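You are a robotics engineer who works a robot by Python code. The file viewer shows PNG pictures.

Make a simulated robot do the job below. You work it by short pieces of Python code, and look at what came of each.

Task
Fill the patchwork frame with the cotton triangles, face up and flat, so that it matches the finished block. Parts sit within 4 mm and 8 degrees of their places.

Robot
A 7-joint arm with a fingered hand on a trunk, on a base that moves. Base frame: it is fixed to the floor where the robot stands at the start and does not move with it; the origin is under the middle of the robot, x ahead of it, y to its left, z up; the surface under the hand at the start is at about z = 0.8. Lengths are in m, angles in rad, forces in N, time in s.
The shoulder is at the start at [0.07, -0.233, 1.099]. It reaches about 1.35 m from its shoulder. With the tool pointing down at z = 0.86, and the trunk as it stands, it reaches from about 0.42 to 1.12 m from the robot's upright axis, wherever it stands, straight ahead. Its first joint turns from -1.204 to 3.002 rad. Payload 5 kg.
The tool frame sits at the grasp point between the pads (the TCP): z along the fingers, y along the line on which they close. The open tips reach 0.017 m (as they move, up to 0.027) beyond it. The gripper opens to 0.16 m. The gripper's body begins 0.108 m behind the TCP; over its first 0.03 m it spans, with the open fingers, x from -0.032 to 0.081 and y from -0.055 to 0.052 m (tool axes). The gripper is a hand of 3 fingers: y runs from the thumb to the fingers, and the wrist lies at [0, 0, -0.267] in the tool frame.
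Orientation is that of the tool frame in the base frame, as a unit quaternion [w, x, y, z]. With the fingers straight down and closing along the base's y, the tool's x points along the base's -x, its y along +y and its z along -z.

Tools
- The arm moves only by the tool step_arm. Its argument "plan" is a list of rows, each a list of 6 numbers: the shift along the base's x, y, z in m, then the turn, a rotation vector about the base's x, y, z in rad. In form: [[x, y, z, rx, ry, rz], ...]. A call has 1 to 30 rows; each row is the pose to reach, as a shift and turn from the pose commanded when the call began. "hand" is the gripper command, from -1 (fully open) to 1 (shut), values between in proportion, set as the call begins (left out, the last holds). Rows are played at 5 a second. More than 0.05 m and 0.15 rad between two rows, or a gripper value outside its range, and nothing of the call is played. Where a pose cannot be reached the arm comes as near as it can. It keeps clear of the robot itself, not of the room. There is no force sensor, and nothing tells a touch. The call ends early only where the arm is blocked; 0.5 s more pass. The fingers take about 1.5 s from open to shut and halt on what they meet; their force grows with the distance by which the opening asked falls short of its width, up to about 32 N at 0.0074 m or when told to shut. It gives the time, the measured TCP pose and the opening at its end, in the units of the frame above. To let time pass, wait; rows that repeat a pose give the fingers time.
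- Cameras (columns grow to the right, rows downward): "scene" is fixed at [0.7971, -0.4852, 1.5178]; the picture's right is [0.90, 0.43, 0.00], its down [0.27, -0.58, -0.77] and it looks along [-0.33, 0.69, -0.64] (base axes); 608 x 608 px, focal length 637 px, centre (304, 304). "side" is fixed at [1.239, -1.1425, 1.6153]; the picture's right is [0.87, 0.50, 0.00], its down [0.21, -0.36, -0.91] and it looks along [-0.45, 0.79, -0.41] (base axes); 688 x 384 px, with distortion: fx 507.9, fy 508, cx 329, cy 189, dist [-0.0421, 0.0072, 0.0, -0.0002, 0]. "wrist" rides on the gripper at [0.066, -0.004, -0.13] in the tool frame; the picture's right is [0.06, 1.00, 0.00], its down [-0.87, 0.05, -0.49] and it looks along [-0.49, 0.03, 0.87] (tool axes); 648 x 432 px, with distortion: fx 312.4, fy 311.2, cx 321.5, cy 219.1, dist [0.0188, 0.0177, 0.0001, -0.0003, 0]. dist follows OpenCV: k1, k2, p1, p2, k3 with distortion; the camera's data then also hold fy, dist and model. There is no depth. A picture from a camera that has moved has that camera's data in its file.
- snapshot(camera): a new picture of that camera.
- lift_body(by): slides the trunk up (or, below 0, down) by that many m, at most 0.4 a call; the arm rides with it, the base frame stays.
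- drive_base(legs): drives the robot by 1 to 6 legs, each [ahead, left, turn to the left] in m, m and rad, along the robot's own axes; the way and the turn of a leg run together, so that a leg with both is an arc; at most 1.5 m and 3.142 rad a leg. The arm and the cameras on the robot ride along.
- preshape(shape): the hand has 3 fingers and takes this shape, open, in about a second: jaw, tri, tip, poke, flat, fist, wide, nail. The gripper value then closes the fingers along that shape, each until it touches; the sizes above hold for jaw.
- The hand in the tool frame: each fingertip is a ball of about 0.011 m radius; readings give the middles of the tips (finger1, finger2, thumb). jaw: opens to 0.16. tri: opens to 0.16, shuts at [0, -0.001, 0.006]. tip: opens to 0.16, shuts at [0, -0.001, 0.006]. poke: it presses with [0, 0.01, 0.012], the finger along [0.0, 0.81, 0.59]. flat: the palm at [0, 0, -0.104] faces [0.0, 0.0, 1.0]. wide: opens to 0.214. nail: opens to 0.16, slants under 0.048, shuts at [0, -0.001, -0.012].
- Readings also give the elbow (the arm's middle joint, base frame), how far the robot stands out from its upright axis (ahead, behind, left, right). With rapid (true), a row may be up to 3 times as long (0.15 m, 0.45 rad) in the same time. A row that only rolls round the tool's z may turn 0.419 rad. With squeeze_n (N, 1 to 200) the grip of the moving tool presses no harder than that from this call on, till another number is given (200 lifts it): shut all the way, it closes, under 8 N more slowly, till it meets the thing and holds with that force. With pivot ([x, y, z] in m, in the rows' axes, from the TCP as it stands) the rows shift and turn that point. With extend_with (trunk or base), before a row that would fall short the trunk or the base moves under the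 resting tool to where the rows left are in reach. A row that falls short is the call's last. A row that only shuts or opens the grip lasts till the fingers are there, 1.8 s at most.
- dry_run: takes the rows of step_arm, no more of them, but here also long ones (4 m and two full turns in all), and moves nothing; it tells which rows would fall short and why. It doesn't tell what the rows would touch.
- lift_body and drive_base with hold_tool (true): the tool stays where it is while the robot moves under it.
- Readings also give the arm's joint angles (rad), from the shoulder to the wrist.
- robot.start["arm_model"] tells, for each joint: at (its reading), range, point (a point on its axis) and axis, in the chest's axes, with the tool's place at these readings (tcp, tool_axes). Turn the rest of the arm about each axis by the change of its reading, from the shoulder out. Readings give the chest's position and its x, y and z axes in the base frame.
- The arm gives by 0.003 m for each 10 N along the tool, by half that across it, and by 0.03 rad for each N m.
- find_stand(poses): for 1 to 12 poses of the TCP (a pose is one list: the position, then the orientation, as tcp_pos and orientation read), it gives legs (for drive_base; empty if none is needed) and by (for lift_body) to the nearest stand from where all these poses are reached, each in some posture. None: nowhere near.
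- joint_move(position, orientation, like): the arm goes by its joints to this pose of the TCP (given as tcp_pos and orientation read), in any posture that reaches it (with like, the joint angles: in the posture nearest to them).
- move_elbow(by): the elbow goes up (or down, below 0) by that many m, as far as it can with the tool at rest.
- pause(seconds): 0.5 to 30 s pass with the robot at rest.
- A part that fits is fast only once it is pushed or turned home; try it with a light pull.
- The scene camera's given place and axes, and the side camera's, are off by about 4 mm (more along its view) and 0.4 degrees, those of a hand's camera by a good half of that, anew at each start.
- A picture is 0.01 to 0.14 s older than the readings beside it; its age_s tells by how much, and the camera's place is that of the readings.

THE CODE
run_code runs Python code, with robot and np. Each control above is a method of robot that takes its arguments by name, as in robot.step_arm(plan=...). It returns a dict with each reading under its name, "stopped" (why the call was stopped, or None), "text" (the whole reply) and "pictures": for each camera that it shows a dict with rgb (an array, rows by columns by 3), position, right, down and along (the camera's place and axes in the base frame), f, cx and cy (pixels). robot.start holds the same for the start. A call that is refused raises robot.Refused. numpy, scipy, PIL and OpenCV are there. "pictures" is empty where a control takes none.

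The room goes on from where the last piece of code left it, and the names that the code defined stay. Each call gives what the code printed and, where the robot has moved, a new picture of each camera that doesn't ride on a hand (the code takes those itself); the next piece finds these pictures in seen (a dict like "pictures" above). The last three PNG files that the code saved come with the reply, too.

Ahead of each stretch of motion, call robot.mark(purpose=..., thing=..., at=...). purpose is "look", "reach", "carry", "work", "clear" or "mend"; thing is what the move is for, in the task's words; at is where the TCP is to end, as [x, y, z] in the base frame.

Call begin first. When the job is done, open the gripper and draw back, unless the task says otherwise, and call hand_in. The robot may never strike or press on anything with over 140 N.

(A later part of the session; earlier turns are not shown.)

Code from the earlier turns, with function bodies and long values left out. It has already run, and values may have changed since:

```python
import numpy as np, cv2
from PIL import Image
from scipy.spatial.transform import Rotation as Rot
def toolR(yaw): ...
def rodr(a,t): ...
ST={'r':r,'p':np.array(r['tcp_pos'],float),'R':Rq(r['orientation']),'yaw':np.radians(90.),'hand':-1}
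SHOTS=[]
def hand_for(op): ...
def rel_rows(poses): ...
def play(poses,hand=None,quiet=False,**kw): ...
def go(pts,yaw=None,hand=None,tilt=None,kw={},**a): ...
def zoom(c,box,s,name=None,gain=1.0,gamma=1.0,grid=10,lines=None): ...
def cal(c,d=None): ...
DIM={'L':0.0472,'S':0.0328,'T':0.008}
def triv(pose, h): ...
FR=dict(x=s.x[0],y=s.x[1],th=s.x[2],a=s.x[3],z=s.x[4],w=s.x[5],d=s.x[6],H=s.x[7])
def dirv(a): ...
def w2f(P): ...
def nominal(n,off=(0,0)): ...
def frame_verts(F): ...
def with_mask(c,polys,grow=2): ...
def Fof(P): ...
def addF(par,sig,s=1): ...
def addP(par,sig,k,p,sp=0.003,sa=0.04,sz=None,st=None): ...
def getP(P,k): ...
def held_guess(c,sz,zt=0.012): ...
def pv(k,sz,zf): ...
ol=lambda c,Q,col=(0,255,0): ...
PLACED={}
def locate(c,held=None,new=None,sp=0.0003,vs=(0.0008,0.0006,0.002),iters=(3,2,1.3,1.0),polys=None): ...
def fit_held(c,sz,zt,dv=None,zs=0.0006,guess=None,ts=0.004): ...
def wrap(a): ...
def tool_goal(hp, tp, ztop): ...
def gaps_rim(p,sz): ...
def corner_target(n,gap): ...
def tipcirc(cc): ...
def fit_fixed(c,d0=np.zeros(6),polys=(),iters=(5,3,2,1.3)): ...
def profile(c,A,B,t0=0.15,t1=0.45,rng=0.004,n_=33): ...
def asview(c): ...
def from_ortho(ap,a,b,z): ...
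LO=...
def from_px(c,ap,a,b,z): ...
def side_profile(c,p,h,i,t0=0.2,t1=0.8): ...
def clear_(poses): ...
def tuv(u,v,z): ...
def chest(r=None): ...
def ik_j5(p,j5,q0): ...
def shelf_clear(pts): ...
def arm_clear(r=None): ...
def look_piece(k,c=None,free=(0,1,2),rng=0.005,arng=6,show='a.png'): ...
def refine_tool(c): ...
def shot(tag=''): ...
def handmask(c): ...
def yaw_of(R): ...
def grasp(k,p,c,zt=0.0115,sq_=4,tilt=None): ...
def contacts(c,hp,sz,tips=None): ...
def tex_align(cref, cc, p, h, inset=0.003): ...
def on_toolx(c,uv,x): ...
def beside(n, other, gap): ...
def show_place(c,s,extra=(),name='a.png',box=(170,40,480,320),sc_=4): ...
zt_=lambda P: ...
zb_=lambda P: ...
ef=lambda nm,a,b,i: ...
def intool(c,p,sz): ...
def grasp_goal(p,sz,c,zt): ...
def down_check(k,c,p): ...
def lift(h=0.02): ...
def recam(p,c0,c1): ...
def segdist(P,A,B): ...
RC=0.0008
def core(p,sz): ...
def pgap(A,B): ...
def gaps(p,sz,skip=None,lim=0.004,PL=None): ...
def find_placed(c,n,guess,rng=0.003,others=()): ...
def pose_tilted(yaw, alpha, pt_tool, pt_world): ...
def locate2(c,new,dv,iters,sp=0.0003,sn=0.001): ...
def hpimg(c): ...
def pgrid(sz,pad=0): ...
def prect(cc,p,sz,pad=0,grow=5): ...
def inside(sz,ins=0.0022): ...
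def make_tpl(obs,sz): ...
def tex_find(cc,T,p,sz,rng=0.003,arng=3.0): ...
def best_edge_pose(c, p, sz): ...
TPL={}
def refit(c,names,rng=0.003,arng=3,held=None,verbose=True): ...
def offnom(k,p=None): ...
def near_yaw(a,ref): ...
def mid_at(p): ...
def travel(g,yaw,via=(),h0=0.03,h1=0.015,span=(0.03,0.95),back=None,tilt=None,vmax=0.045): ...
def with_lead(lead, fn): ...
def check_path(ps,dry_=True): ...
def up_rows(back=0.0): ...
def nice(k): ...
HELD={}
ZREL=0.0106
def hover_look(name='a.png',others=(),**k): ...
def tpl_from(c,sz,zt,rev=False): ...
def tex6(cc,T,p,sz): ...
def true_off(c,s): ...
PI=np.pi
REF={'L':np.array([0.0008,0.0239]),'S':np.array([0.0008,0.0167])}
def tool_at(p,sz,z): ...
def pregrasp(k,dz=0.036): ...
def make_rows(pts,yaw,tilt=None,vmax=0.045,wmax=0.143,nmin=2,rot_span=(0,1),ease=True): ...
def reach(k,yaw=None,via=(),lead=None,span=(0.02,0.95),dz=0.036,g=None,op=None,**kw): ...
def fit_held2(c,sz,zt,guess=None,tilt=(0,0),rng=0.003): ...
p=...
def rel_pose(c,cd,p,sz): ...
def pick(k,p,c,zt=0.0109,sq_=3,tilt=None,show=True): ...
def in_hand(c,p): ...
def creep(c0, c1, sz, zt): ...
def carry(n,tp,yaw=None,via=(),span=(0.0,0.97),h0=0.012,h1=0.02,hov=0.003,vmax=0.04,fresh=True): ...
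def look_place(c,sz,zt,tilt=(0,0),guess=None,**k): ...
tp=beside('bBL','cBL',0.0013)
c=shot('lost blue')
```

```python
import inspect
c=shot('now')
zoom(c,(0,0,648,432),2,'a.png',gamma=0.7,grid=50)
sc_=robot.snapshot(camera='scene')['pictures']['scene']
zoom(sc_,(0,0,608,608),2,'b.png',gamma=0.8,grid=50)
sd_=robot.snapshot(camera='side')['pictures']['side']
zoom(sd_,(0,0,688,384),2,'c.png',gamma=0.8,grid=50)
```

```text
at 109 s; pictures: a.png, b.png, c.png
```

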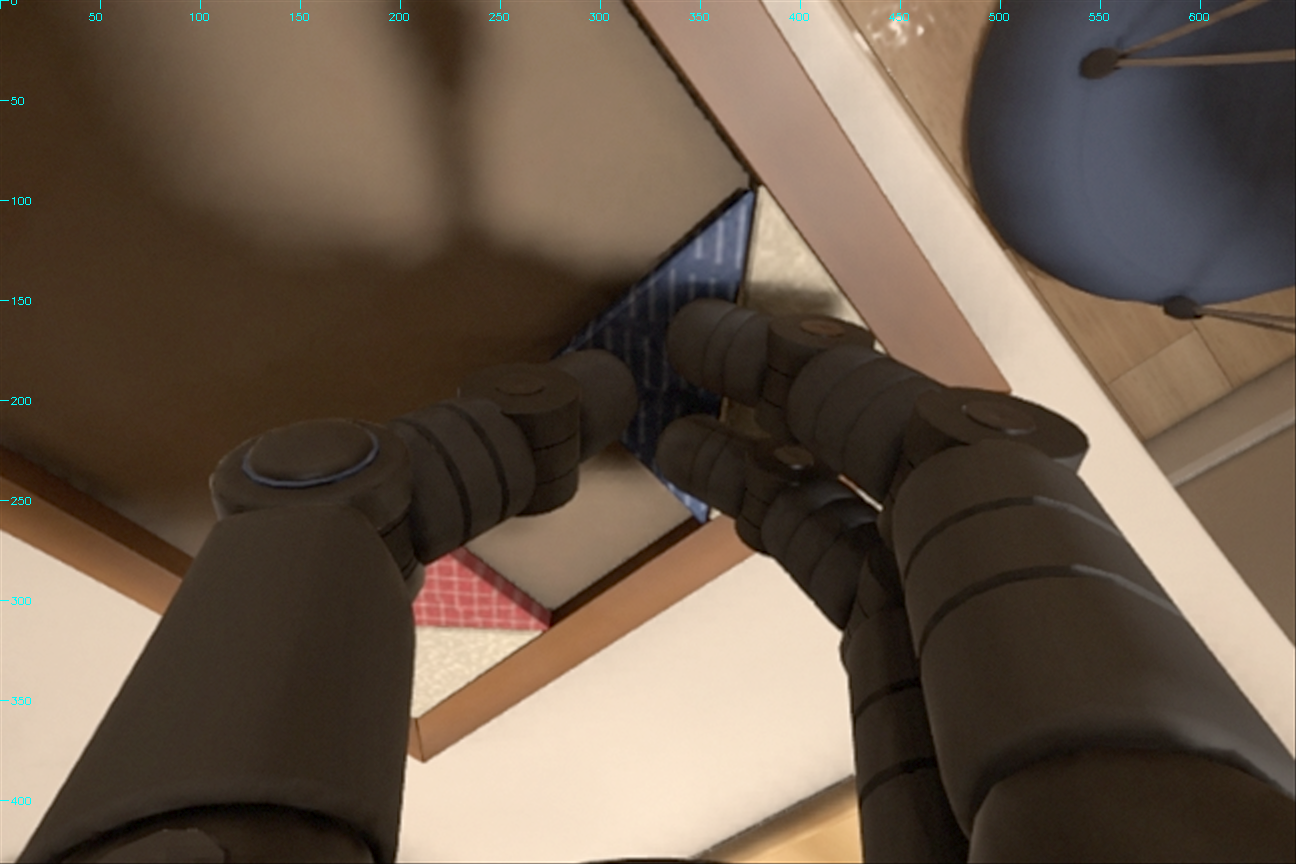

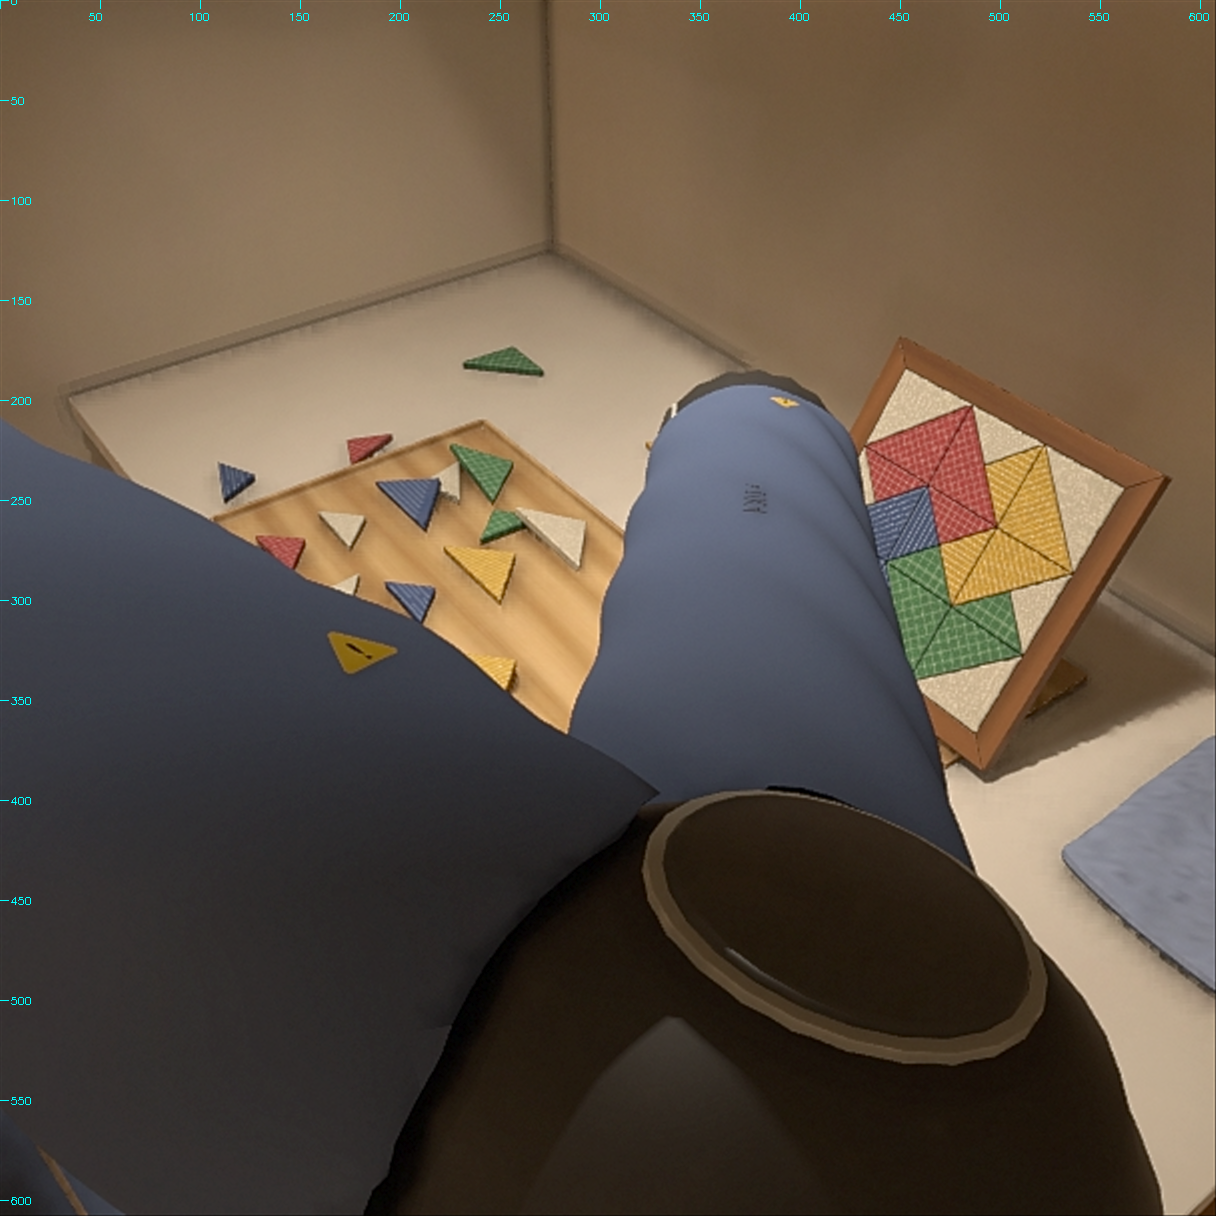

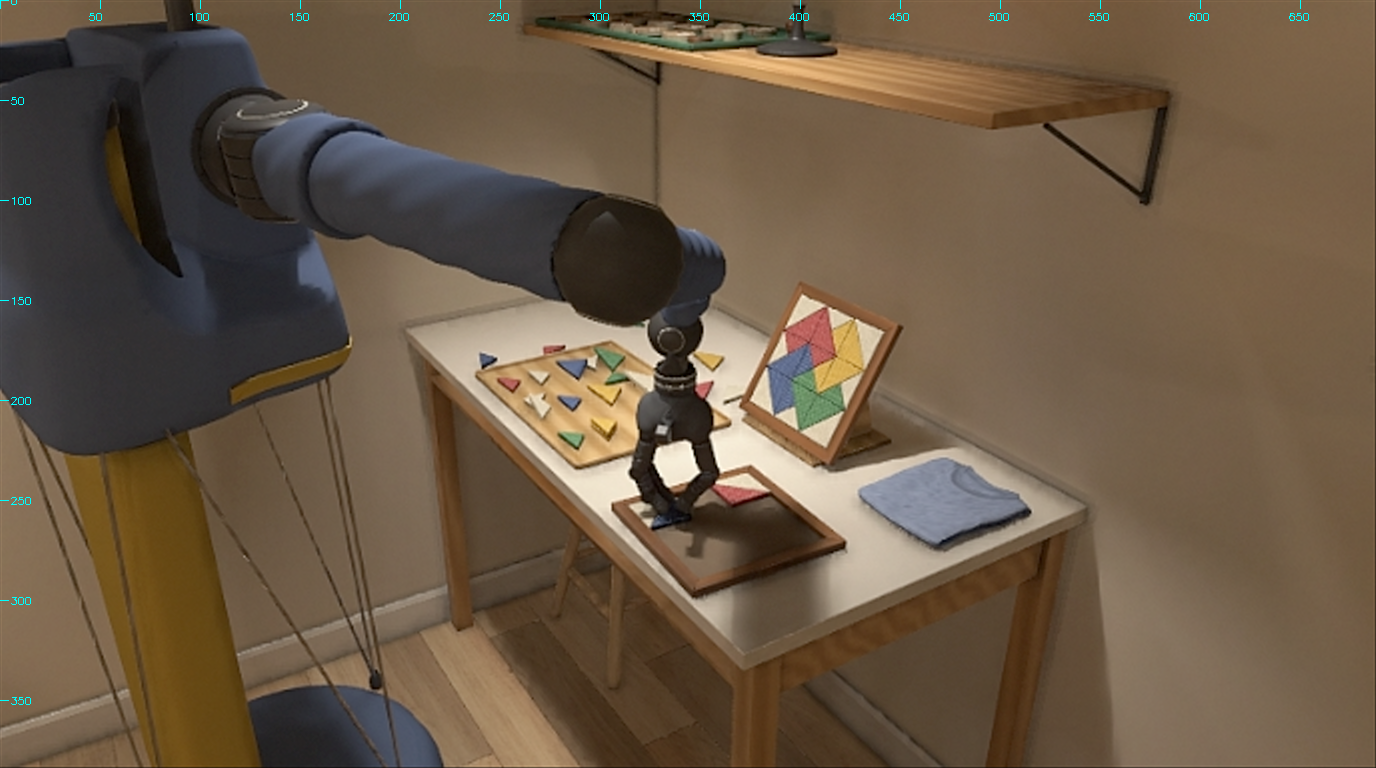

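```python
rr=ST['r']
print(c['tips'],c['opening'])
c['tips']=np.array([[0.015,0.011,0.006],[-0.015,0.011,0.006],[0,-0.012,0.005]]);c.pop('G',None)
T_,pa,inf=tpl_from(HELD['lift'],'L',HELD['zt']);TPL['bBL']=T_;print(inf)
PLACED['bBL']=beside('bBL','cBL',0.001)
s=refit(c,['bBL'])
cc=s['cs'][0]
print(tex6(cc,TPL['bBL'],PLACED['bBL'],'L'))
for k in PLACED: print(k,offnom(k),gaps(PLACED[k],'L',k))
show_place(c,s,box=(190,60,520,400),sc_=3.5)
```

```text
[[ 0.0152  0.0188  0.0055]
 [-0.0141  0.0193  0.0071]
 [ 0.0002 -0.0185  0.0046]] 0.0138
{'n': [9, 6, 0], 'mean': [0.01, 0.01, None]}
view [ 0.1  0.1 -0.7 -0.1 -0.4  0.2] rms 0.22
  bBL ncc 0.73 off nominal mm [-0.5  0.5] -0.9 deg {'rimLf': 2.75, 'rimB': 3.11, 'cBL': 1.35}
(array([ 0.6029, -0.0208,  0.2019,  0.8128,  0.0002,  0.0002]), np.float32(0.73099893), array([ 0.,  0., -0.]))
cTL [-1.  1.] {'rimLf': 0.1, 'rimT': 0.1, 'rTL': 0.17}
rTL [-2.3  0.2] {'rimLf': 0.86, 'rimT': 2.49, 'cTL': 0.17}
cBL [-0.8 -0.9] {'rimLf': 0.35, 'rimB': 0.25, 'bBL': 1.35}
bBL [-0.5  0.5] {'rimLf': 2.75, 'rimB': 3.11, 'cBL': 1.35}
at 109 s; pictures: a.png
```

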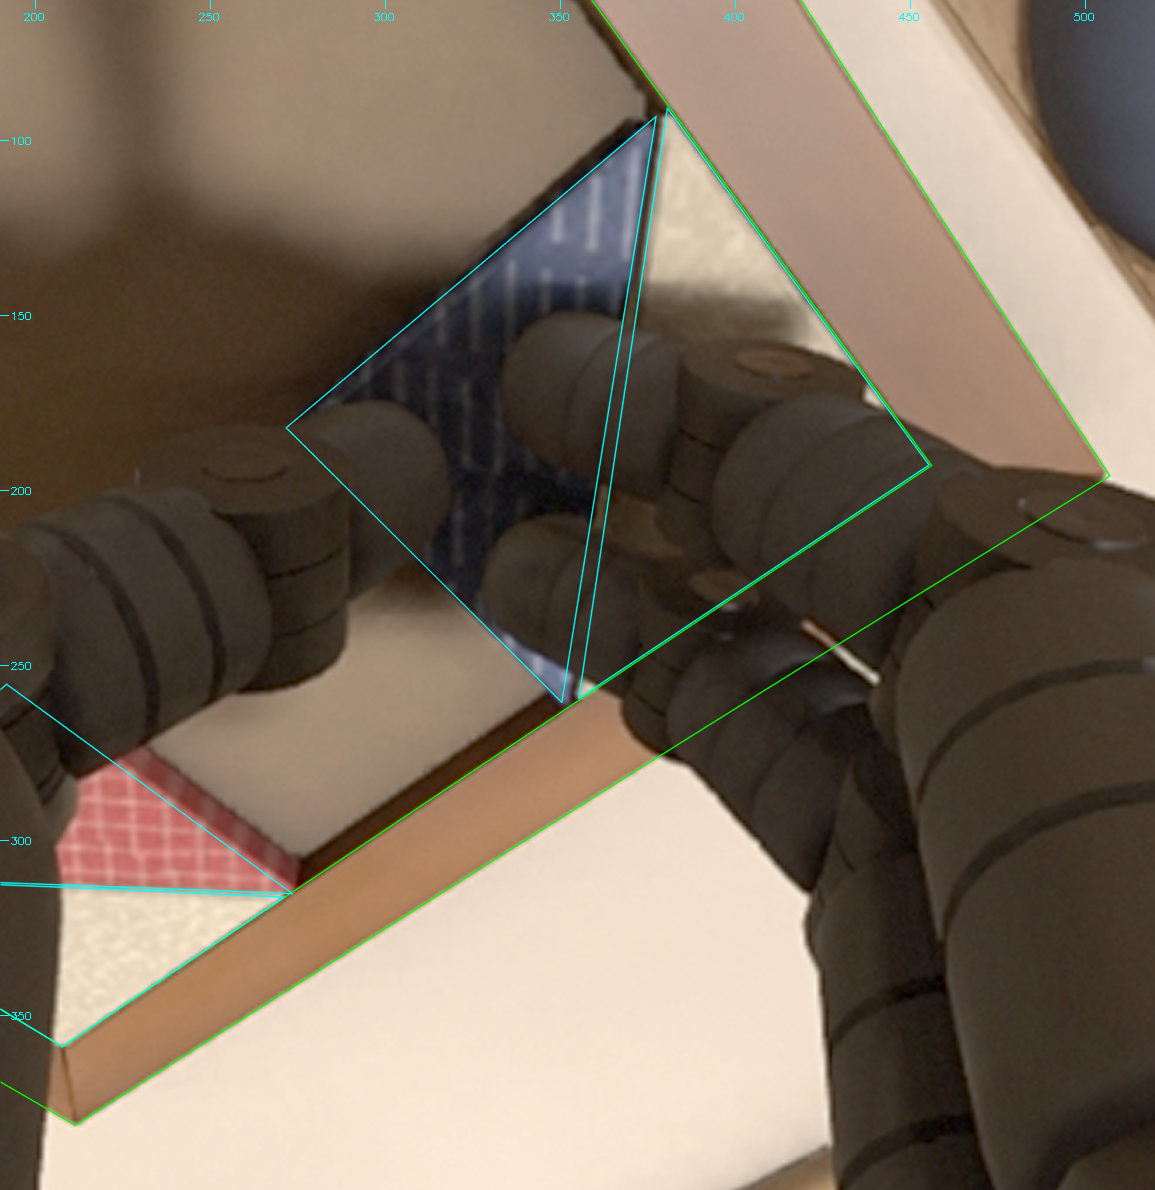

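```python
for i,s_ in enumerate(SHOTS):
    e=(s_['tcp']-s_['cmd'])*1e3 if 'cmd' in s_ else np.zeros(3)
    print(i,s_.get('tag'),'z %.4f'%s_['tcp'][2],'err',np.round(e,1),'op',s_.get('opening'),np.round(s_['tips']*1e3,1).tolist())
```

```text
0 start2 z 1.1022 err [0. 0. 0.] op 0.1598 [[15.5, 90.6, 6.7], [-14.9, 91.0, 5.7], [0.4, -91.8, 5.1]]
1 in1 z 0.9591 err [0. 0. 0.] op 0.0727 [[14.5, 46.0, 5.8], [-14.7, 45.8, 6.2], [-0.4, -49.5, 5.0]]
2 pre1 z 0.8608 err [0. 0. 0.] op 0.0525 [[15.1, 37.2, 6.4], [-14.4, 36.1, 6.2], [0.4, -37.8, 5.2]]
3 down1 z 0.8236 err [0. 0. 0.] op 0.0528 [[15.3, 37.1, 6.0], [-14.4, 36.1, 6.2], [0.4, -37.8, 5.2]]
4 shut1 z 0.8240 err [0. 0. 0.] op 0.0324 [[14.8, 26.2, 6.3], [-14.2, 27.8, 7.0], [-0.3, -29.0, 5.7]]
5 lift1 z 0.8584 err [0. 0. 0.] op 0.0325 [[15.1, 27.2, 5.6], [-14.9, 28.0, 6.3], [0.0, -27.4, 5.3]]
6 hover1 z 0.8449 err [0. 0. 0.] op 0.0324 [[15.5, 25.1, 5.5], [-14.9, 28.0, 6.3], [0.0, -27.4, 5.3]]
7 in1 z 0.8332 err [0. 0. 0.] op 0.0325 [[14.4, 25.1, 4.6], [-14.1, 25.7, 4.5], [-0.6, -28.1, 5.5]]
8 in1b z 0.8332 err [0. 0. 0.] op 0.0325 [[14.4, 25.1, 4.6], [-14.1, 25.7, 4.5], [-0.6, -28.1, 5.5]]
9 in1c z 0.8354 err [0. 0. 0.] op 0.0325 [[15.3, 25.8, 5.7], [-14.6, 26.8, 6.0], [-0.6, -28.1, 5.5]]
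10 in1d z 0.8345 err [0. 0. 0.] op 0.0325 [[15.3, 25.8, 5.7], [-14.6, 26.8, 6.0], [-0.6, -28.1, 5.5]]
11 rel1 z 0.8349 err [0. 0. 0.] op 0.0432 [[15.4, 32.2, 6.0], [-15.3, 31.8, 6.8], [0.5, -34.3, 4.6]]
12 way z 0.8606 err [0. 0. 0.] op 0.0434 [[15.4, 32.2, 6.0], [-15.3, 31.8, 6.8], [0.5, -34.3, 4.6]]
13 pre rL2 z 0.8434 err [0. 0. 0.] op 0.0434 [[15.4, 32.2, 6.0], [-15.3, 31.8, 6.8], [0.5, -34.3, 4.6]]
14 pre rL2 z 0.8434 err [ 1.1  1.2 -1.1] op 0.0434 [[15.4, 32.2, 6.0], [-15.3, 31.8, 6.8], [0.5, -34.3, 4.6]]
15 shut rL2 z 0.8203 err [-0.7  0.9 -0.1] op 0.0328 [[15.6, 20.3, 5.9], [-15.0, 28.0, 6.5], [0.6, -29.1, 3.6]]
16 lift rL2 z 0.8398 err [-0.5  2.  -0.6] op 0.0042 [[15.1, 9.0, 7.1], [-14.8, 13.7, 7.2], [-0.8, -16.7, 5.5]]
17 down rL2 z 0.8197 err [-1.7  1.9  1.4] op 0.0454 [[14.9, 32.9, 6.3], [-15.4, 32.9, 6.8], [0.1, -34.5, 5.3]]
18 shut rL2 b z 0.8199 err [-1.8  1.9  1.6] op 0.0325 [[15.4, 22.5, 5.2], [-15.6, 26.8, 6.3], [-0.3, -31.1, 4.5]]
19 ease rL2 z 0.8203 err [-1.3  1.6  0.5] op 0.0302 [[15.4, 22.5, 5.2], [-14.8, 26.4, 6.4], [1.0, -28.8, 5.2]]
20 lift rL2 b z 0.8388 err [-0.9  1.6  1. ] op 0.0297 [[15.4, 22.5, 5.2], [-14.8, 26.4, 6.4], [1.0, -28.8, 5.2]]
21 hover rTL z 0.8391 err [ 0.1 -0.5 -0.4] op 0.0001 [[15.0, 5.4, 5.5], [-15.0, 3.7, 5.8], [0.6, -9.3, 4.2]]
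22 nail open z 0.8860 err [-1.1  1.   1. ] op 0.1497 [[15.6, 82.0, 9.8], [-15.3, 83.1, 9.6], [0.6, -87.4, 7.3]]
23 pre rL1 z 0.8487 err [0.1 0.  0.7] op 0.0438 [[14.9, 33.6, -12.7], [-14.3, 33.3, -12.3], [0.3, -33.9, -13.7]]
24 pre rL1 z 0.8444 err [-0.6  0.8 -0.6] op 0.0591 [[14.9, 33.3, 7.0], [-15.0, 35.8, 6.8], [0.2, -48.3, 5.9]]
25 pre rL1 z 0.8444 err [-0.6  0.8 -0.6] op 0.0591 [[14.9, 33.3, 7.0], [-15.0, 35.8, 6.8], [0.2, -48.3, 5.9]]
26 down rL1 z 0.8246 err [-1.1  1.1  1.4] op 0.0408 [[14.8, 31.6, 7.6], [-15.2, 31.1, 6.1], [0.2, -32.8, 5.9]]
27 down rL1 z 0.8247 err [-0.3  0.6  0.5] op 0.0413 [[14.7, 31.0, 6.9], [-14.2, 31.6, 5.5], [0.2, -32.8, 5.9]]
28 down rL1 z 0.8260 err [ 0.6 -0.1  1.8] op 0.0313 [[15.0, 26.7, 6.3], [-15.1, 26.8, 7.3], [0.1, -26.8, 5.0]]
29 hover rTL z 0.8394 err [-0.5 -1.7 -0.1] op 0.031 [[15.4, 25.6, 5.7], [-15.5, 26.2, 6.6], [0.1, -26.8, 5.0]]
30 low rTL z 0.8346 err [-1.5  0.2  1.8] op 0.0311 [[15.4, 25.6, 5.7], [-15.5, 26.2, 6.6], [0.1, -26.8, 5.0]]
31 low2 rTL z 0.8335 err [-2.6  1.2  2. ] op 0.0315 [[14.6, 26.5, 7.5], [-15.5, 26.2, 6.6], [0.5, -26.9, 4.2]]
32 rel rTL z 0.8336 err [-2.  -0.4  2.1] op 0.0419 [[15.0, 31.5, 6.9], [-14.6, 32.5, 7.3], [0.2, -31.5, 4.4]]
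33 push1 z 0.8297 err [-1.6  1.  -0.6] op 0.0412 [[15.0, 31.5, 6.9], [-14.6, 32.5, 7.3], [0.4, -34.8, 4.6]]
34 pre cL3 z 0.8445 err [-0.1 -0.6  0.3] op 0.0395 [[15.7, 31.1, 6.7], [-14.3, 31.3, 7.4], [-0.1, -32.6, 5.0]]
35 down cL3 z 0.8195 err [-0.5 -0.2  0.3] op 0.0395 [[15.7, 31.1, 6.7], [-14.3, 31.3, 7.4], [-0.1, -32.6, 5.0]]
36 down cL3 z 0.8199 err [-0.3  2.4  0. ] op 0.0395 [[15.7, 31.1, 6.7], [-14.3, 31.3, 7.4], [-0.1, -32.6, 5.0]]
37 shut cL3 z 0.8201 err [-0.4  2.2  0.2] op 0.0289 [[15.6, 24.4, 6.5], [-14.8, 23.8, 6.2], [-0.3, -27.7, 4.9]]
38 down cL3 z 0.8199 err [-0.6  2.2  0. ] op 0.0375 [[15.0, 29.3, 5.6], [-14.8, 29.9, 6.9], [0.1, -31.0, 5.3]]
39 down cL3 z 0.8188 err [-1.6  0.4  0.7] op 0.0375 [[15.0, 29.3, 5.6], [-14.8, 29.9, 6.9], [0.1, -31.0, 5.3]]
40 down cL3 z 0.8191 err [-1.5  0.3  1. ] op 0.0305 [[15.2, 25.9, 6.3], [-14.6, 26.4, 6.8], [0.2, -27.2, 4.7]]
41 lift z 0.8420 err [-1.1  1.4  1.8] op 0.0308 [[15.2, 25.9, 6.3], [-14.6, 26.4, 6.8], [0.2, -27.2, 4.7]]
42 lost? z 0.8386 err [-0.5 -1.3  0.6] op 0.0253 [[15.0, 23.9, 6.3], [-14.9, 22.5, 6.2], [0.2, -23.4, 4.8]]
43 lost2 z 0.8386 err [-0.5 -1.3  0.6] op 0.0253 [[15.0, 12.0, 6.5], [-15.0, 12.0, 6.5], [0.0, -12.0, 5.0]]
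44 push cBL z 0.8286 err [-1.2  1.7 -0.7] op 0.0487 [[15.5, 33.9, 5.3], [-14.9, 34.6, 5.9], [0.3, -36.9, 5.0]]
45 pre bL2 z 0.8438 err [ 0.8 -2.7 -0.4] op 0.0541 [[15.9, 37.3, 5.9], [-15.8, 37.2, 6.1], [0.2, -39.1, 5.1]]
46 near bL2 z 0.8228 err [ 1.2 -3.2  0.6] op 0.0541 [[15.9, 37.3, 5.9], [-15.8, 37.2, 6.1], [0.2, -39.1, 5.1]]
47 down bL2 z 0.8202 err [ 0.7 -0.8  0.9] op 0.0541 [[15.9, 37.3, 5.9], [-15.8, 37.2, 6.1], [0.2, -39.1, 5.1]]
48 shut bL2 z 0.8205 err [ 0.8 -0.9  1.2] op 0.0432 [[14.9, 31.0, 7.4], [-15.2, 31.7, 5.7], [-0.2, -34.1, 4.7]]
49 lift z 0.8417 err [-0.9 -1.3  0.4] op 0.0429 [[15.3, 32.4, 5.3], [-15.2, 31.7, 5.7], [-0.3, -33.0, 5.1]]
50 lost blue z 0.8380 err [-1.9 -0.2  0.1] op 0.0138 [[15.2, 18.8, 5.5], [-14.1, 19.3, 7.1], [0.2, -18.5, 4.6]]
51 now z 0.8380 err [-1.9 -0.2  0.1] op 0.0138 [[15.0, 11.0, 6.0], [-15.0, 11.0, 6.0], [0.0, -12.0, 5.0]]
at 109 s; pictures: none, as the robot has not moved
```

```python
print('RC',RC)
for i,s_ in enumerate(SHOTS):
    if i in (4,5,6,7,10,19,20,21,28,29,30,31,40,41,42,48,49,50):
        R=s_['Rt'];print(i,s_['tag'],np.round(s_['tcp'],3),'yaw %.1f'%(np.degrees(yaw_of(R))%360),'tilt y %.2f x %.2f'%(np.degrees(R[2,1]),np.degrees(R[2,0])))
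def creep_f(c0,c1,sz='L',zt=0.012,fwd=True):
    a=dict(c1);a.pop('G',None)
    for kk in ('position','right','down','along','tcp','Rt'): a[kk]=c0[kk]
    if fwd: m=c0['tcp']+c0['Rt']@np.array([0.0008,-0.0185,zt]);p=np.array([m[0],m[1],yaw_of(c0['Rt']),m[2],0,0])
    else: m=c0['tcp']+c0['Rt']@np.array([0.0008,0.0239,zt]);p=np.array([m[0],m[1],yaw_of(c0['Rt'])+PI,m[2],0,0])
    x,cost=tex_align(c0,a,p,DIM[sz],inset=0.005);return np.round(-c0['Rt'].T@x[:3]*1e3,2),round(float(np.degrees(x[3])),2),round(cost,2)
for a_,b_,f_ in [(4,5,1),(5,6,1),(6,7,1),(6,10,1),(19,20,1),(28,29,1),(29,30,1),(30,31,1),(40,41,1),(48,49,0)]:
    print(a_,b_,SHOTS[a_]['tag'],'->',SHOTS[b_]['tag'],creep_f(SHOTS[a_],SHOTS[b_],fwd=f_))
ims=[zoom(SHOTS[i],(220,60,440,290),2.6,None,gamma=0.55,grid=0) for i in (5,29,41,49,23,48)]
Image.fromarray(np.vstack([np.hstack(ims[:3]),np.hstack(ims[3:])])).save('a.png')
zoom(SHOTS[23],(0,0,648,432),2,'b.png',gamma=0.55,grid=50)
```

```text
RC 0.0008
4 shut1 [0.425 0.233 0.824] yaw 62.5 tilt y -0.11 x -0.15
5 lift1 [0.424 0.234 0.858] yaw 62.5 tilt y 0.00 x -0.01
6 hover1 [0.674 0.116 0.845] yaw 102.0 tilt y -0.06 x 0.18
7 in1 [0.673 0.115 0.833] yaw 102.6 tilt y 0.28 x 0.23
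10 in1d [0.673 0.117 0.835] yaw 102.6 tilt y 0.03 x 0.33
19 ease rL2 [0.55  0.554 0.82 ] yaw 190.2 tilt y 0.24 x -0.11
20 lift rL2 b [0.55  0.554 0.839] yaw 190.3 tilt y 0.28 x -0.12
21 hover rTL [0.682 0.076 0.839] yaw 282.8 tilt y -0.16 x -0.15
28 down rL1 [0.466 0.302 0.826] yaw 63.7 tilt y -0.30 x -0.03
29 hover rTL [0.682 0.075 0.839] yaw 282.8 tilt y 0.00 x -0.31
30 low rTL [0.68  0.077 0.835] yaw 283.1 tilt y -0.03 x -0.21
31 low2 rTL [0.68  0.078 0.833] yaw 283.2 tilt y -0.21 x -0.21
40 down cL3 [0.275 0.54  0.819] yaw 144.7 tilt y -0.14 x 0.14
41 lift [0.275 0.541 0.842] yaw 144.7 tilt y -0.13 x 0.00
42 lost? [ 0.584 -0.026  0.839] yaw 192.5 tilt y -0.06 x -0.02
48 shut bL2 [-0.079  0.509  0.821] yaw 5.6 tilt y -0.21 x -0.18
49 lift [-0.081  0.509  0.842] yaw 5.5 tilt y -0.18 x -0.06
50 lost blue [ 0.624 -0.016  0.838] yaw 192.6 tilt y -0.10 x -0.23
4 5 shut1 -> lift1 (array([-0.22,  0.53,  0.23]), 0.27, np.float64(0.5))
5 6 lift1 -> hover1 (array([-0.18,  0.09,  0.33]), 0.11, np.float64(1.92))
6 7 hover1 -> in1 (array([ 0.04, -1.28, -0.1 ]), -0.28, np.float64(0.25))
6 10 hover1 -> in1d (array([ 0.11, -0.45, -0.02]), -0.07, np.float64(0.12))
19 20 ease rL2 -> lift rL2 b (array([0.01, 0.02, 0.21]), -0.06, np.float64(0.08))
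28 29 down rL1 -> hover rTL (array([ 0.03, -0.16,  0.  ]), 0.07, np.float64(1.77))
29 30 hover rTL -> low rTL (array([ 0.  ,  0.21, -0.06]), 0.03, np.float64(0.26))
30 31 low rTL -> low2 rTL (array([-0.01,  0.24, -0.02]), 0.03, np.float64(0.29))
40 41 down cL3 -> lift (array([-0.14,  0.1 ,  0.42]), -0.13, np.float64(0.07))
48 49 shut bL2 -> lift (array([-0.1 ,  0.39,  0.18]), 0.01, np.float64(0.22))
at 109 s; pictures: a.png, b.png
```

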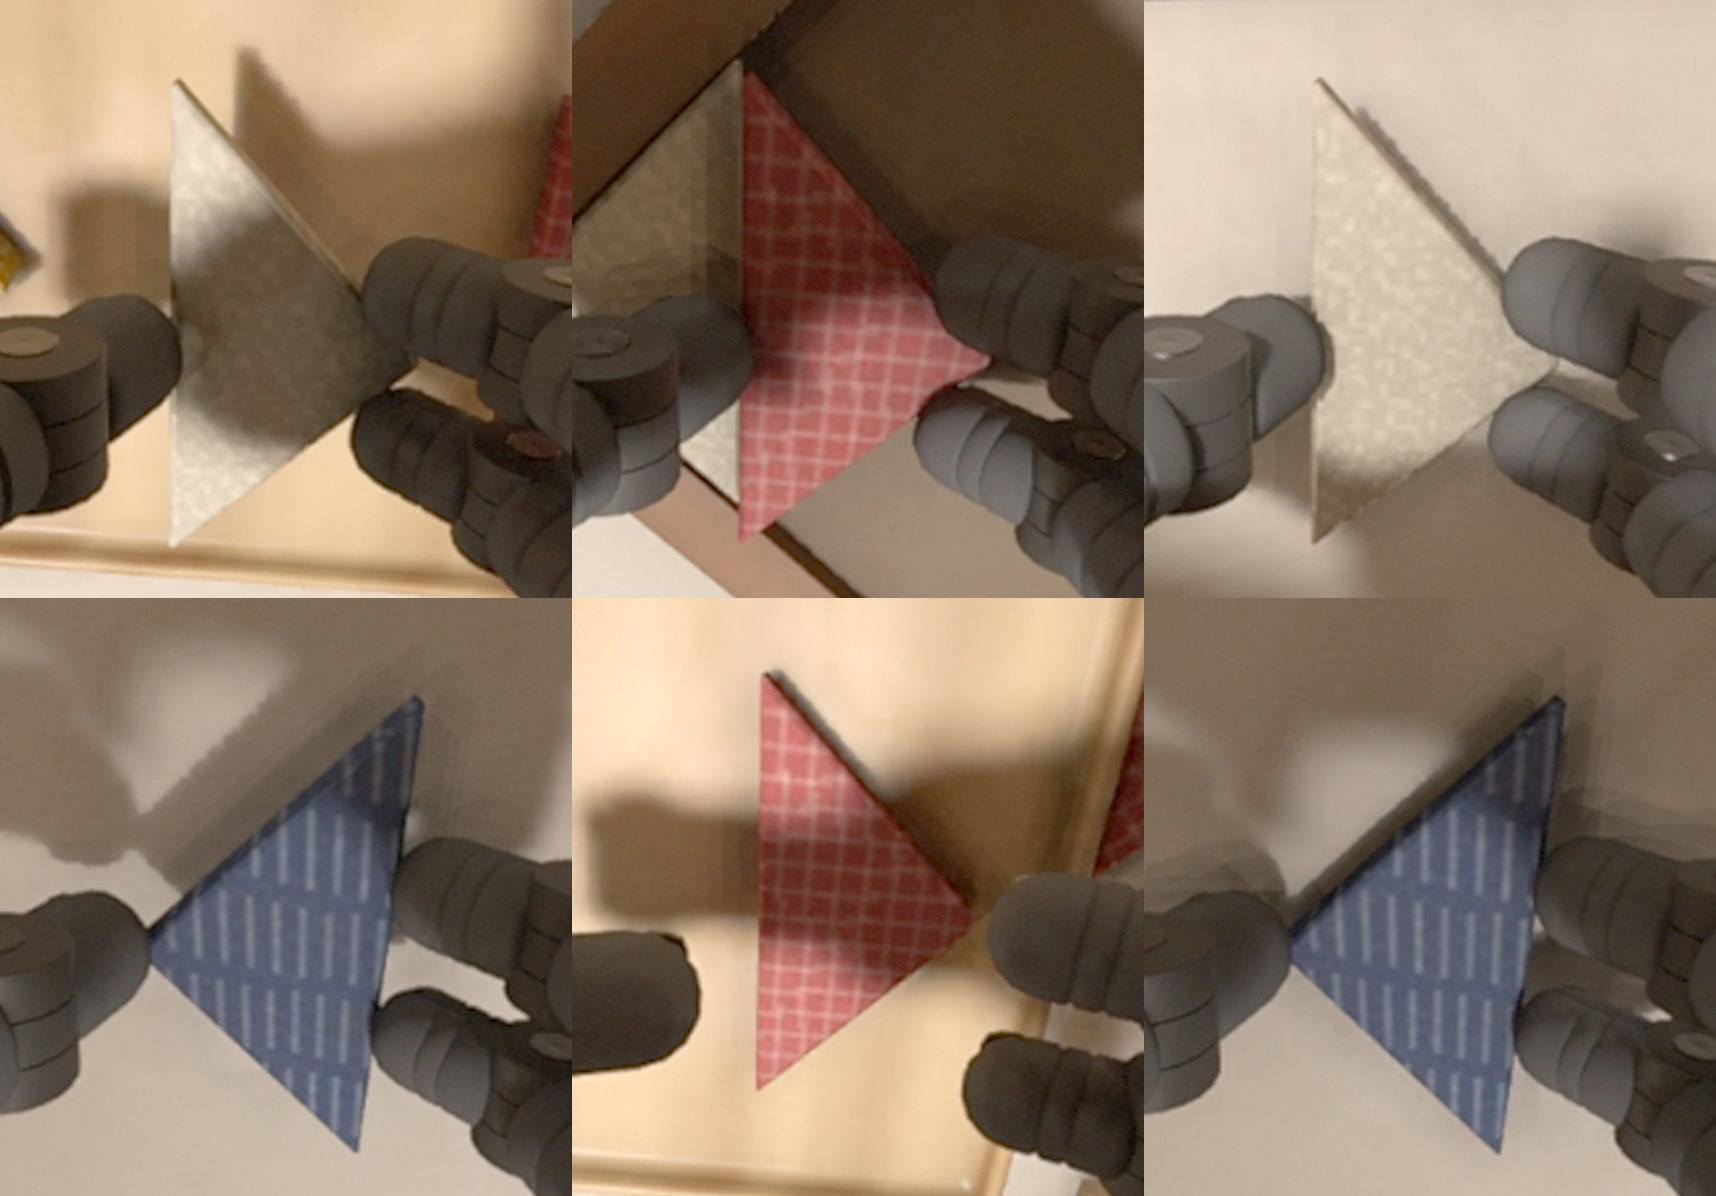

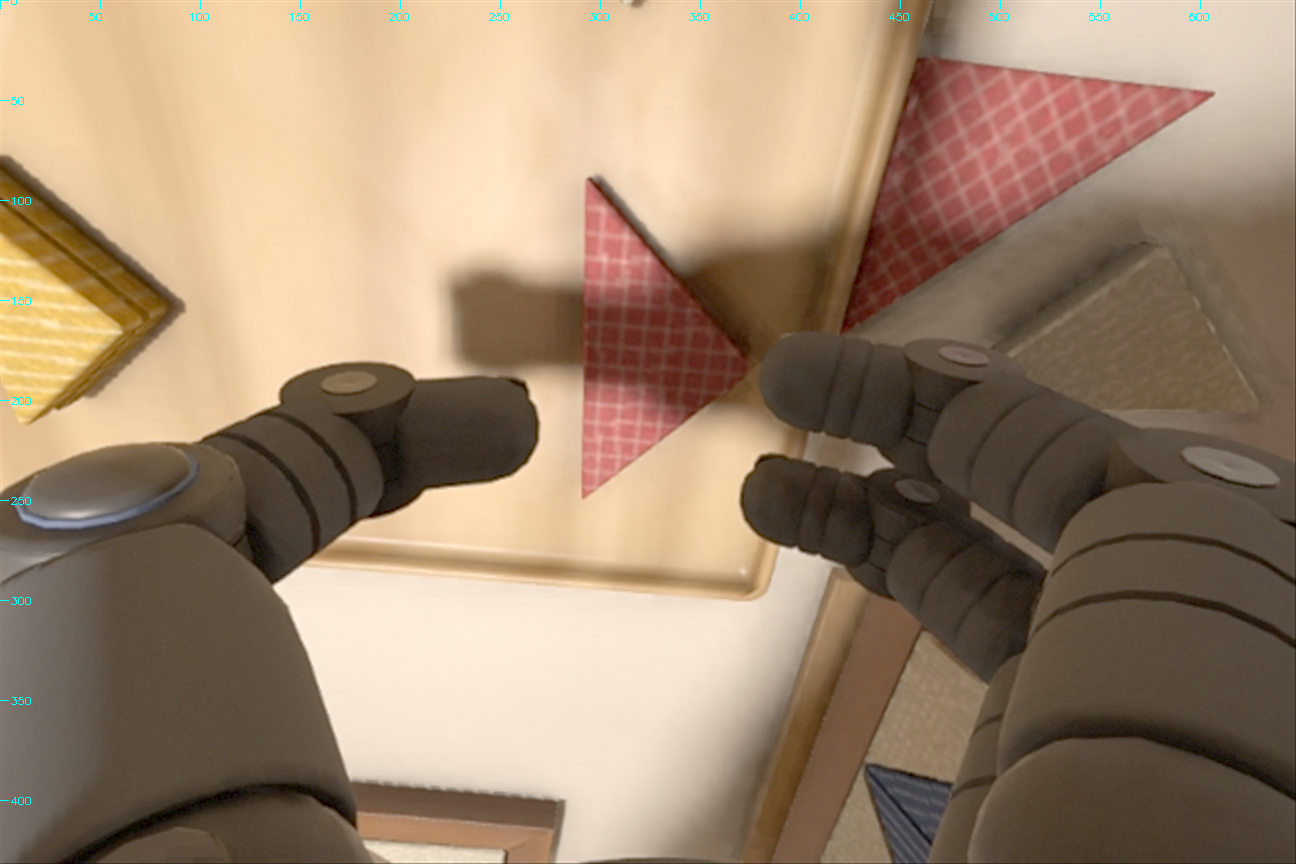

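```python
def thumb_pt(op): return np.array([0.0008,-(op/2+0.0117),0.005])
def lerp_poses(goal,n,w=None):
    p0,R0,y0=ST['p'],ST['R'],ST['yaw'];p1,R1,y1=goal;rv=Rot.from_matrix(R1@R0.T).as_rotvec();w=w or [(i+1)/n for i in range(n)]
    return [(p0+(p1-p0)*f,Rot.from_rotvec(rv*f).as_matrix()@R0,y0+(y1-y0)*f) for f in w]
off=true_off(c,s);print('off',np.round(off*1e3,1))
p=PLACED['bBL'];d=dirv(p[2]);apex=triv(p,DIM['L'])[0][0]-d*0.0003
home=apex-d*0.0016
yw=ST['yaw'];al=np.radians(-9);op=0.054
P=lambda pt,h,o=off:pose_tilted(yw,al,thumb_pt(op),np.r_[pt[:2],FR['z']+h]-o)
g0=P(apex+d*0.0125,0.018)
robot.mark(purpose='work',thing='large blue triangle: push it home into the corner',at=[float(x) for x in P(home+d*0.008,0.0085)[0]])
r=play(lerp_poses(g0,3,[0.4,0.8,1]),hand=hand_for(op))
c=shot('prepush bBL');s=refit(c,['bBL']);off=true_off(c,s);print('off',np.round(off*1e3,1),r['opening'],r['fingertips'])
show_place(c,s,box=(190,60,520,400),sc_=3)
```

```text
off [-1.9 -0.5  0.7]
t 109.7 tcp [0.6284, -0.0166, 0.8415] err mm [ 1.  -1.2  0.4] mrad [-2. -3.  2.] open 0.0527 q [ 1.68  1.52 -2.04  2.11 -1.25 -0.03  0.03] elb [0.86 0.01 1.34] 
view [ 0.2  0.4 -1.6  1.   1.   0.1] rms 0.29
  bBL ncc 0.73 off nominal mm [-1.   0.6] -0.4 deg {'rimLf': 2.05, 'rimB': 3.39, 'cBL': 1.51}
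off [-0.8  0.   0.9] 0.0527 [[0.0146, 0.0368, 0.0063], [-0.016, 0.0379, 0.0069], [0.0006, -0.0389, 0.0041]]
at 110 s; pictures: scene, side, a.png
```

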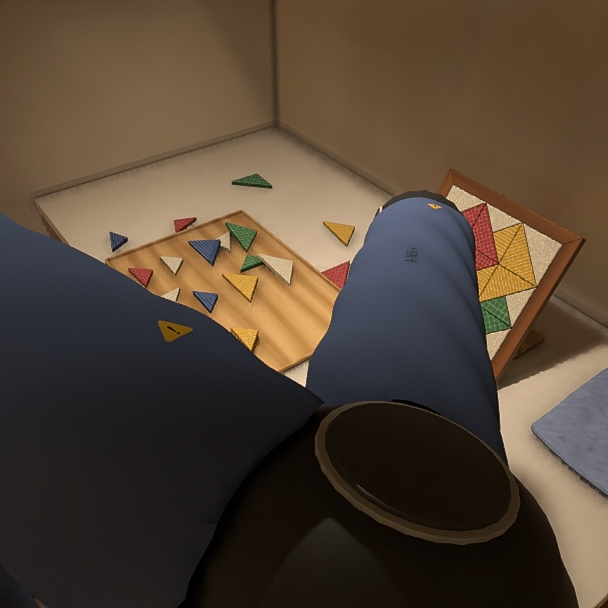

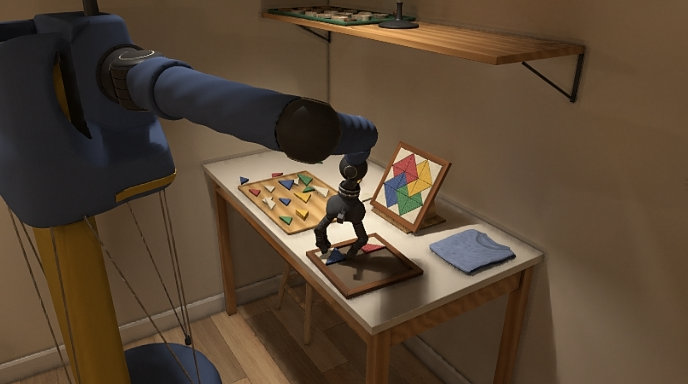

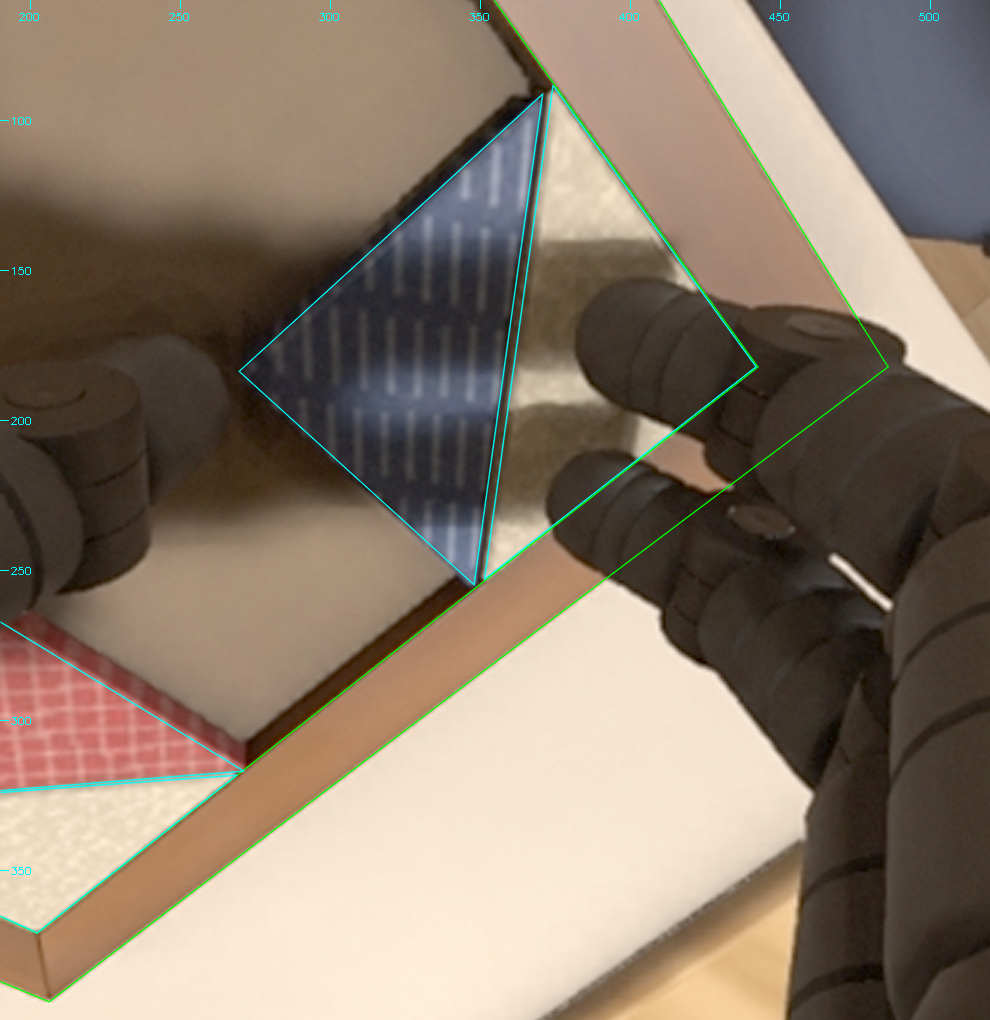

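```python
p=PLACED['bBL'];d=dirv(p[2]);apex=triv(p,DIM['L'])[0][0]-d*0.0003
fy=dirv(FR['th']+PI/2);fx=dirv(FR['th'])
home=apex-d*0.0019+(fx-fy)/np.sqrt(2)*0.0007
op=0.0535
ps=[P(apex+d*0.0118,0.012,off),P(apex+d*0.011,0.0083,off),P(home+d*0.0092,0.008,off),P(home+d*0.0082,0.008,off)]
r=play(ps)
c=shot('push bBL');s=refit(c,['bBL']);off=true_off(c,s);print('off',np.round(off*1e3,1),r['opening'],r['fingertips'])
show_place(c,s,box=(190,60,520,400),sc_=3)
```

```text
t 110.6 tcp [0.6212, -0.0186, 0.8313] err mm [ 1.  -1.4  0.5] mrad [-1. -5.  1.] open 0.0532 q [ 1.66  1.51 -2.05  2.12 -1.23 -0.04  0.04] elb [0.86 0.01 1.34] 
view [ 0.6 -0.2 -1.   1.7  1.5 -1. ] rms 0.32
  bBL ncc 0.76 off nominal mm [-1.6 -0.2] -0.1 deg {'rimLf': 1.33, 'rimB': 2.61, 'cBL': 0.65}
off [ 0.9 -0.3  1.9] 0.0532 [[0.0146, 0.0368, 0.0063], [-0.016, 0.0379, 0.0069], [0.0006, -0.0389, 0.0041]]
at 111 s; pictures: scene, side, a.png
```

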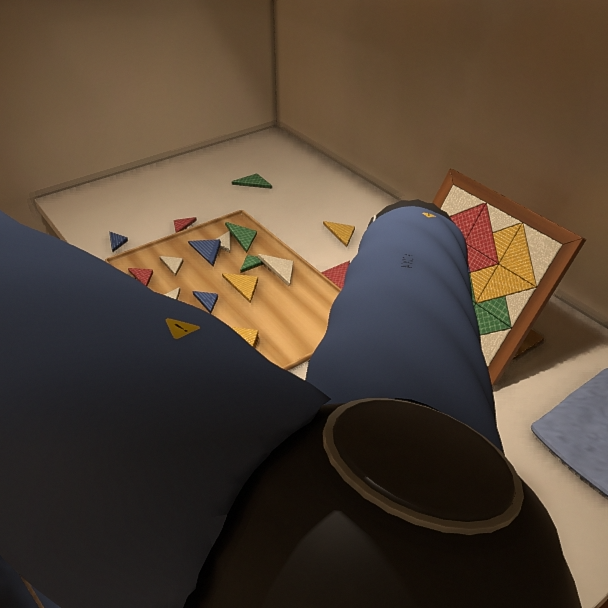

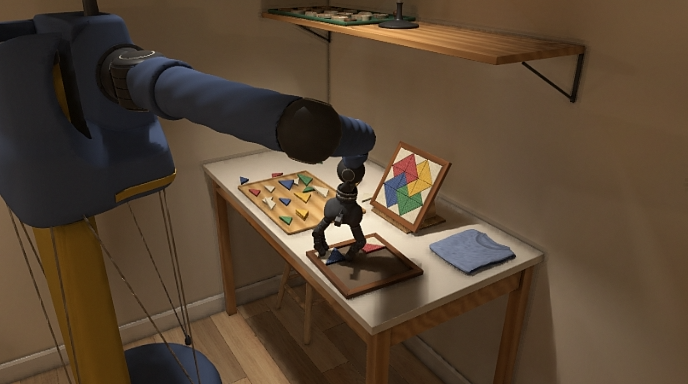

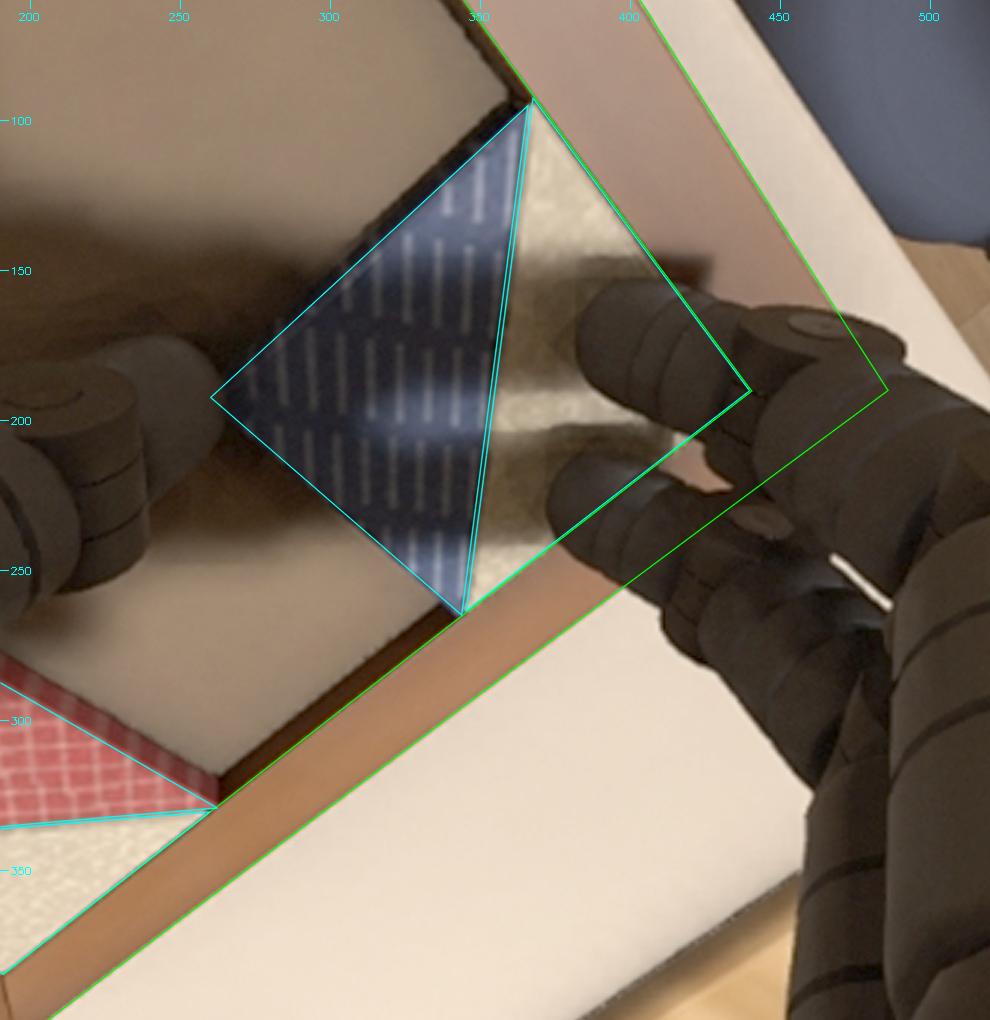

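```python
zoom(c,(300,80,400,280),6,'a.png',gamma=0.6,grid=50)
for k in PLACED: print(k,np.round(w2f(triv(PLACED[k],DIM['L'])[0])*1e3,1).tolist())
def reach_ok(p,yaw,z=None):
    g=np.r_[p[:2],z or 0.83];n=max(2,int(abs(yaw-ST['yaw'])/0.5)+1)
    ps=[(ST['p']+(g-ST['p'])*f+[0,0,0.02*np.sin(PI*f)],toolR(ST['yaw']+(yaw-ST['yaw'])*f),0) for f in np.linspace(0,1,max(n,8)+1)[1:]]
    t=robot.dry_run(plan=rel_rows(ps))['text'];return t.startswith('every row'),t
for k,p in LO.items():
    m=np.degrees(mid_at(np.r_[p[:2],0.83]));a=np.degrees(p[2])%360
    print(k,np.round(p[:2],3),'apex %.0f mid %.0f'%(a,m),{int(y):reach_ok(p,np.radians(y))[0] for y in (a,a+360) if abs(y-m)<200})
for n in ('cTR','gB','cB','gR','gC','cLf','bB'):
    p=nominal(n);m=np.degrees(mid_at(np.r_[p[:2],0.83]));a=np.degrees(p[2])%360
    print(n,'apex %.0f mid %.0f'%(a,m),{int(y):reach_ok(p,np.radians(y))[0] for y in (a,a+360) if abs(y-m)<200})
```

```text
cTL [[-105.6, 105.6], [-105.6, 37.1], [-37.1, 105.6]]
rTL [[-37.5, 35.9], [-38.2, 104.3], [-106.0, 35.2]]
cBL [[-105.3, -105.4], [-36.9, -105.4], [-105.3, -37.0]]
bBL [[-37.0, -35.8], [-105.5, -35.6], [-37.2, -104.2]]
rS2 [0.104 0.418] apex 175 mid 246 {175: True}
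bS2 [-0.001  0.306] apex 43 mid 264 {402: False}
gL2 [0.144 0.623] apex 104 mid 222 {103: True}
gL1 [0.221 0.419] apex 53 mid 237 {52: False, 412: False}
bL1 [0.183 0.344] apex 74 mid 247 {73: True, 433: False}
cL2 [0.341 0.348] apex 65 mid 232 {64: True, 424: False}
yL1 [0.301 0.281] apex 61 mid 240 {61: False, 421: False}
cS3 [0.149 0.284] apex 60 mid 255 {60: False, 420: False}
rS1 [0.12  0.229] apex 65 mid 263 {65: False, 425: False}
bS1 [0.268 0.216] apex 64 mid 248 {64: False, 424: False}
cS1 [0.239 0.165] apex 55 mid 256 {414: False}
cS2 [0.222 0.207] apex 205 mid 255 {204: True}
cS4 [0.215 0.403] apex 208 mid 239 {207: True}
gS2 [0.303 0.357] apex 148 mid 235 {148: True}
gS1 [0.352 0.101] apex 65 mid 243 {64: False, 424: False}
yS1 [0.382 0.155] apex 59 mid 237 {58: False, 418: False}
yS2 [0.382 0.156] apex 59 mid 237 {59: False, 419: False}
cL4 [0.531 0.418] apex 156 mid 208 {156: True}
yL2 [0.399 0.521] apex 57 mid 214 {57: True}
rL3 [0.467 0.401] apex 194 mid 216 {194: True}
cTR apex 13 mid 180 {12: True, 372: True}
gB apex 13 mid 192 {12: False, 372: False}
cB apex 58 mid 193 {57: True}
gR apex 58 mid 183 {57: True}
gC apex 58 mid 192 {57: True}
cLf apex 328 mid 204 {327: True}
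bB apex 328 mid 197 {327: True}
at 111 s; pictures: scene, side, a.png
```

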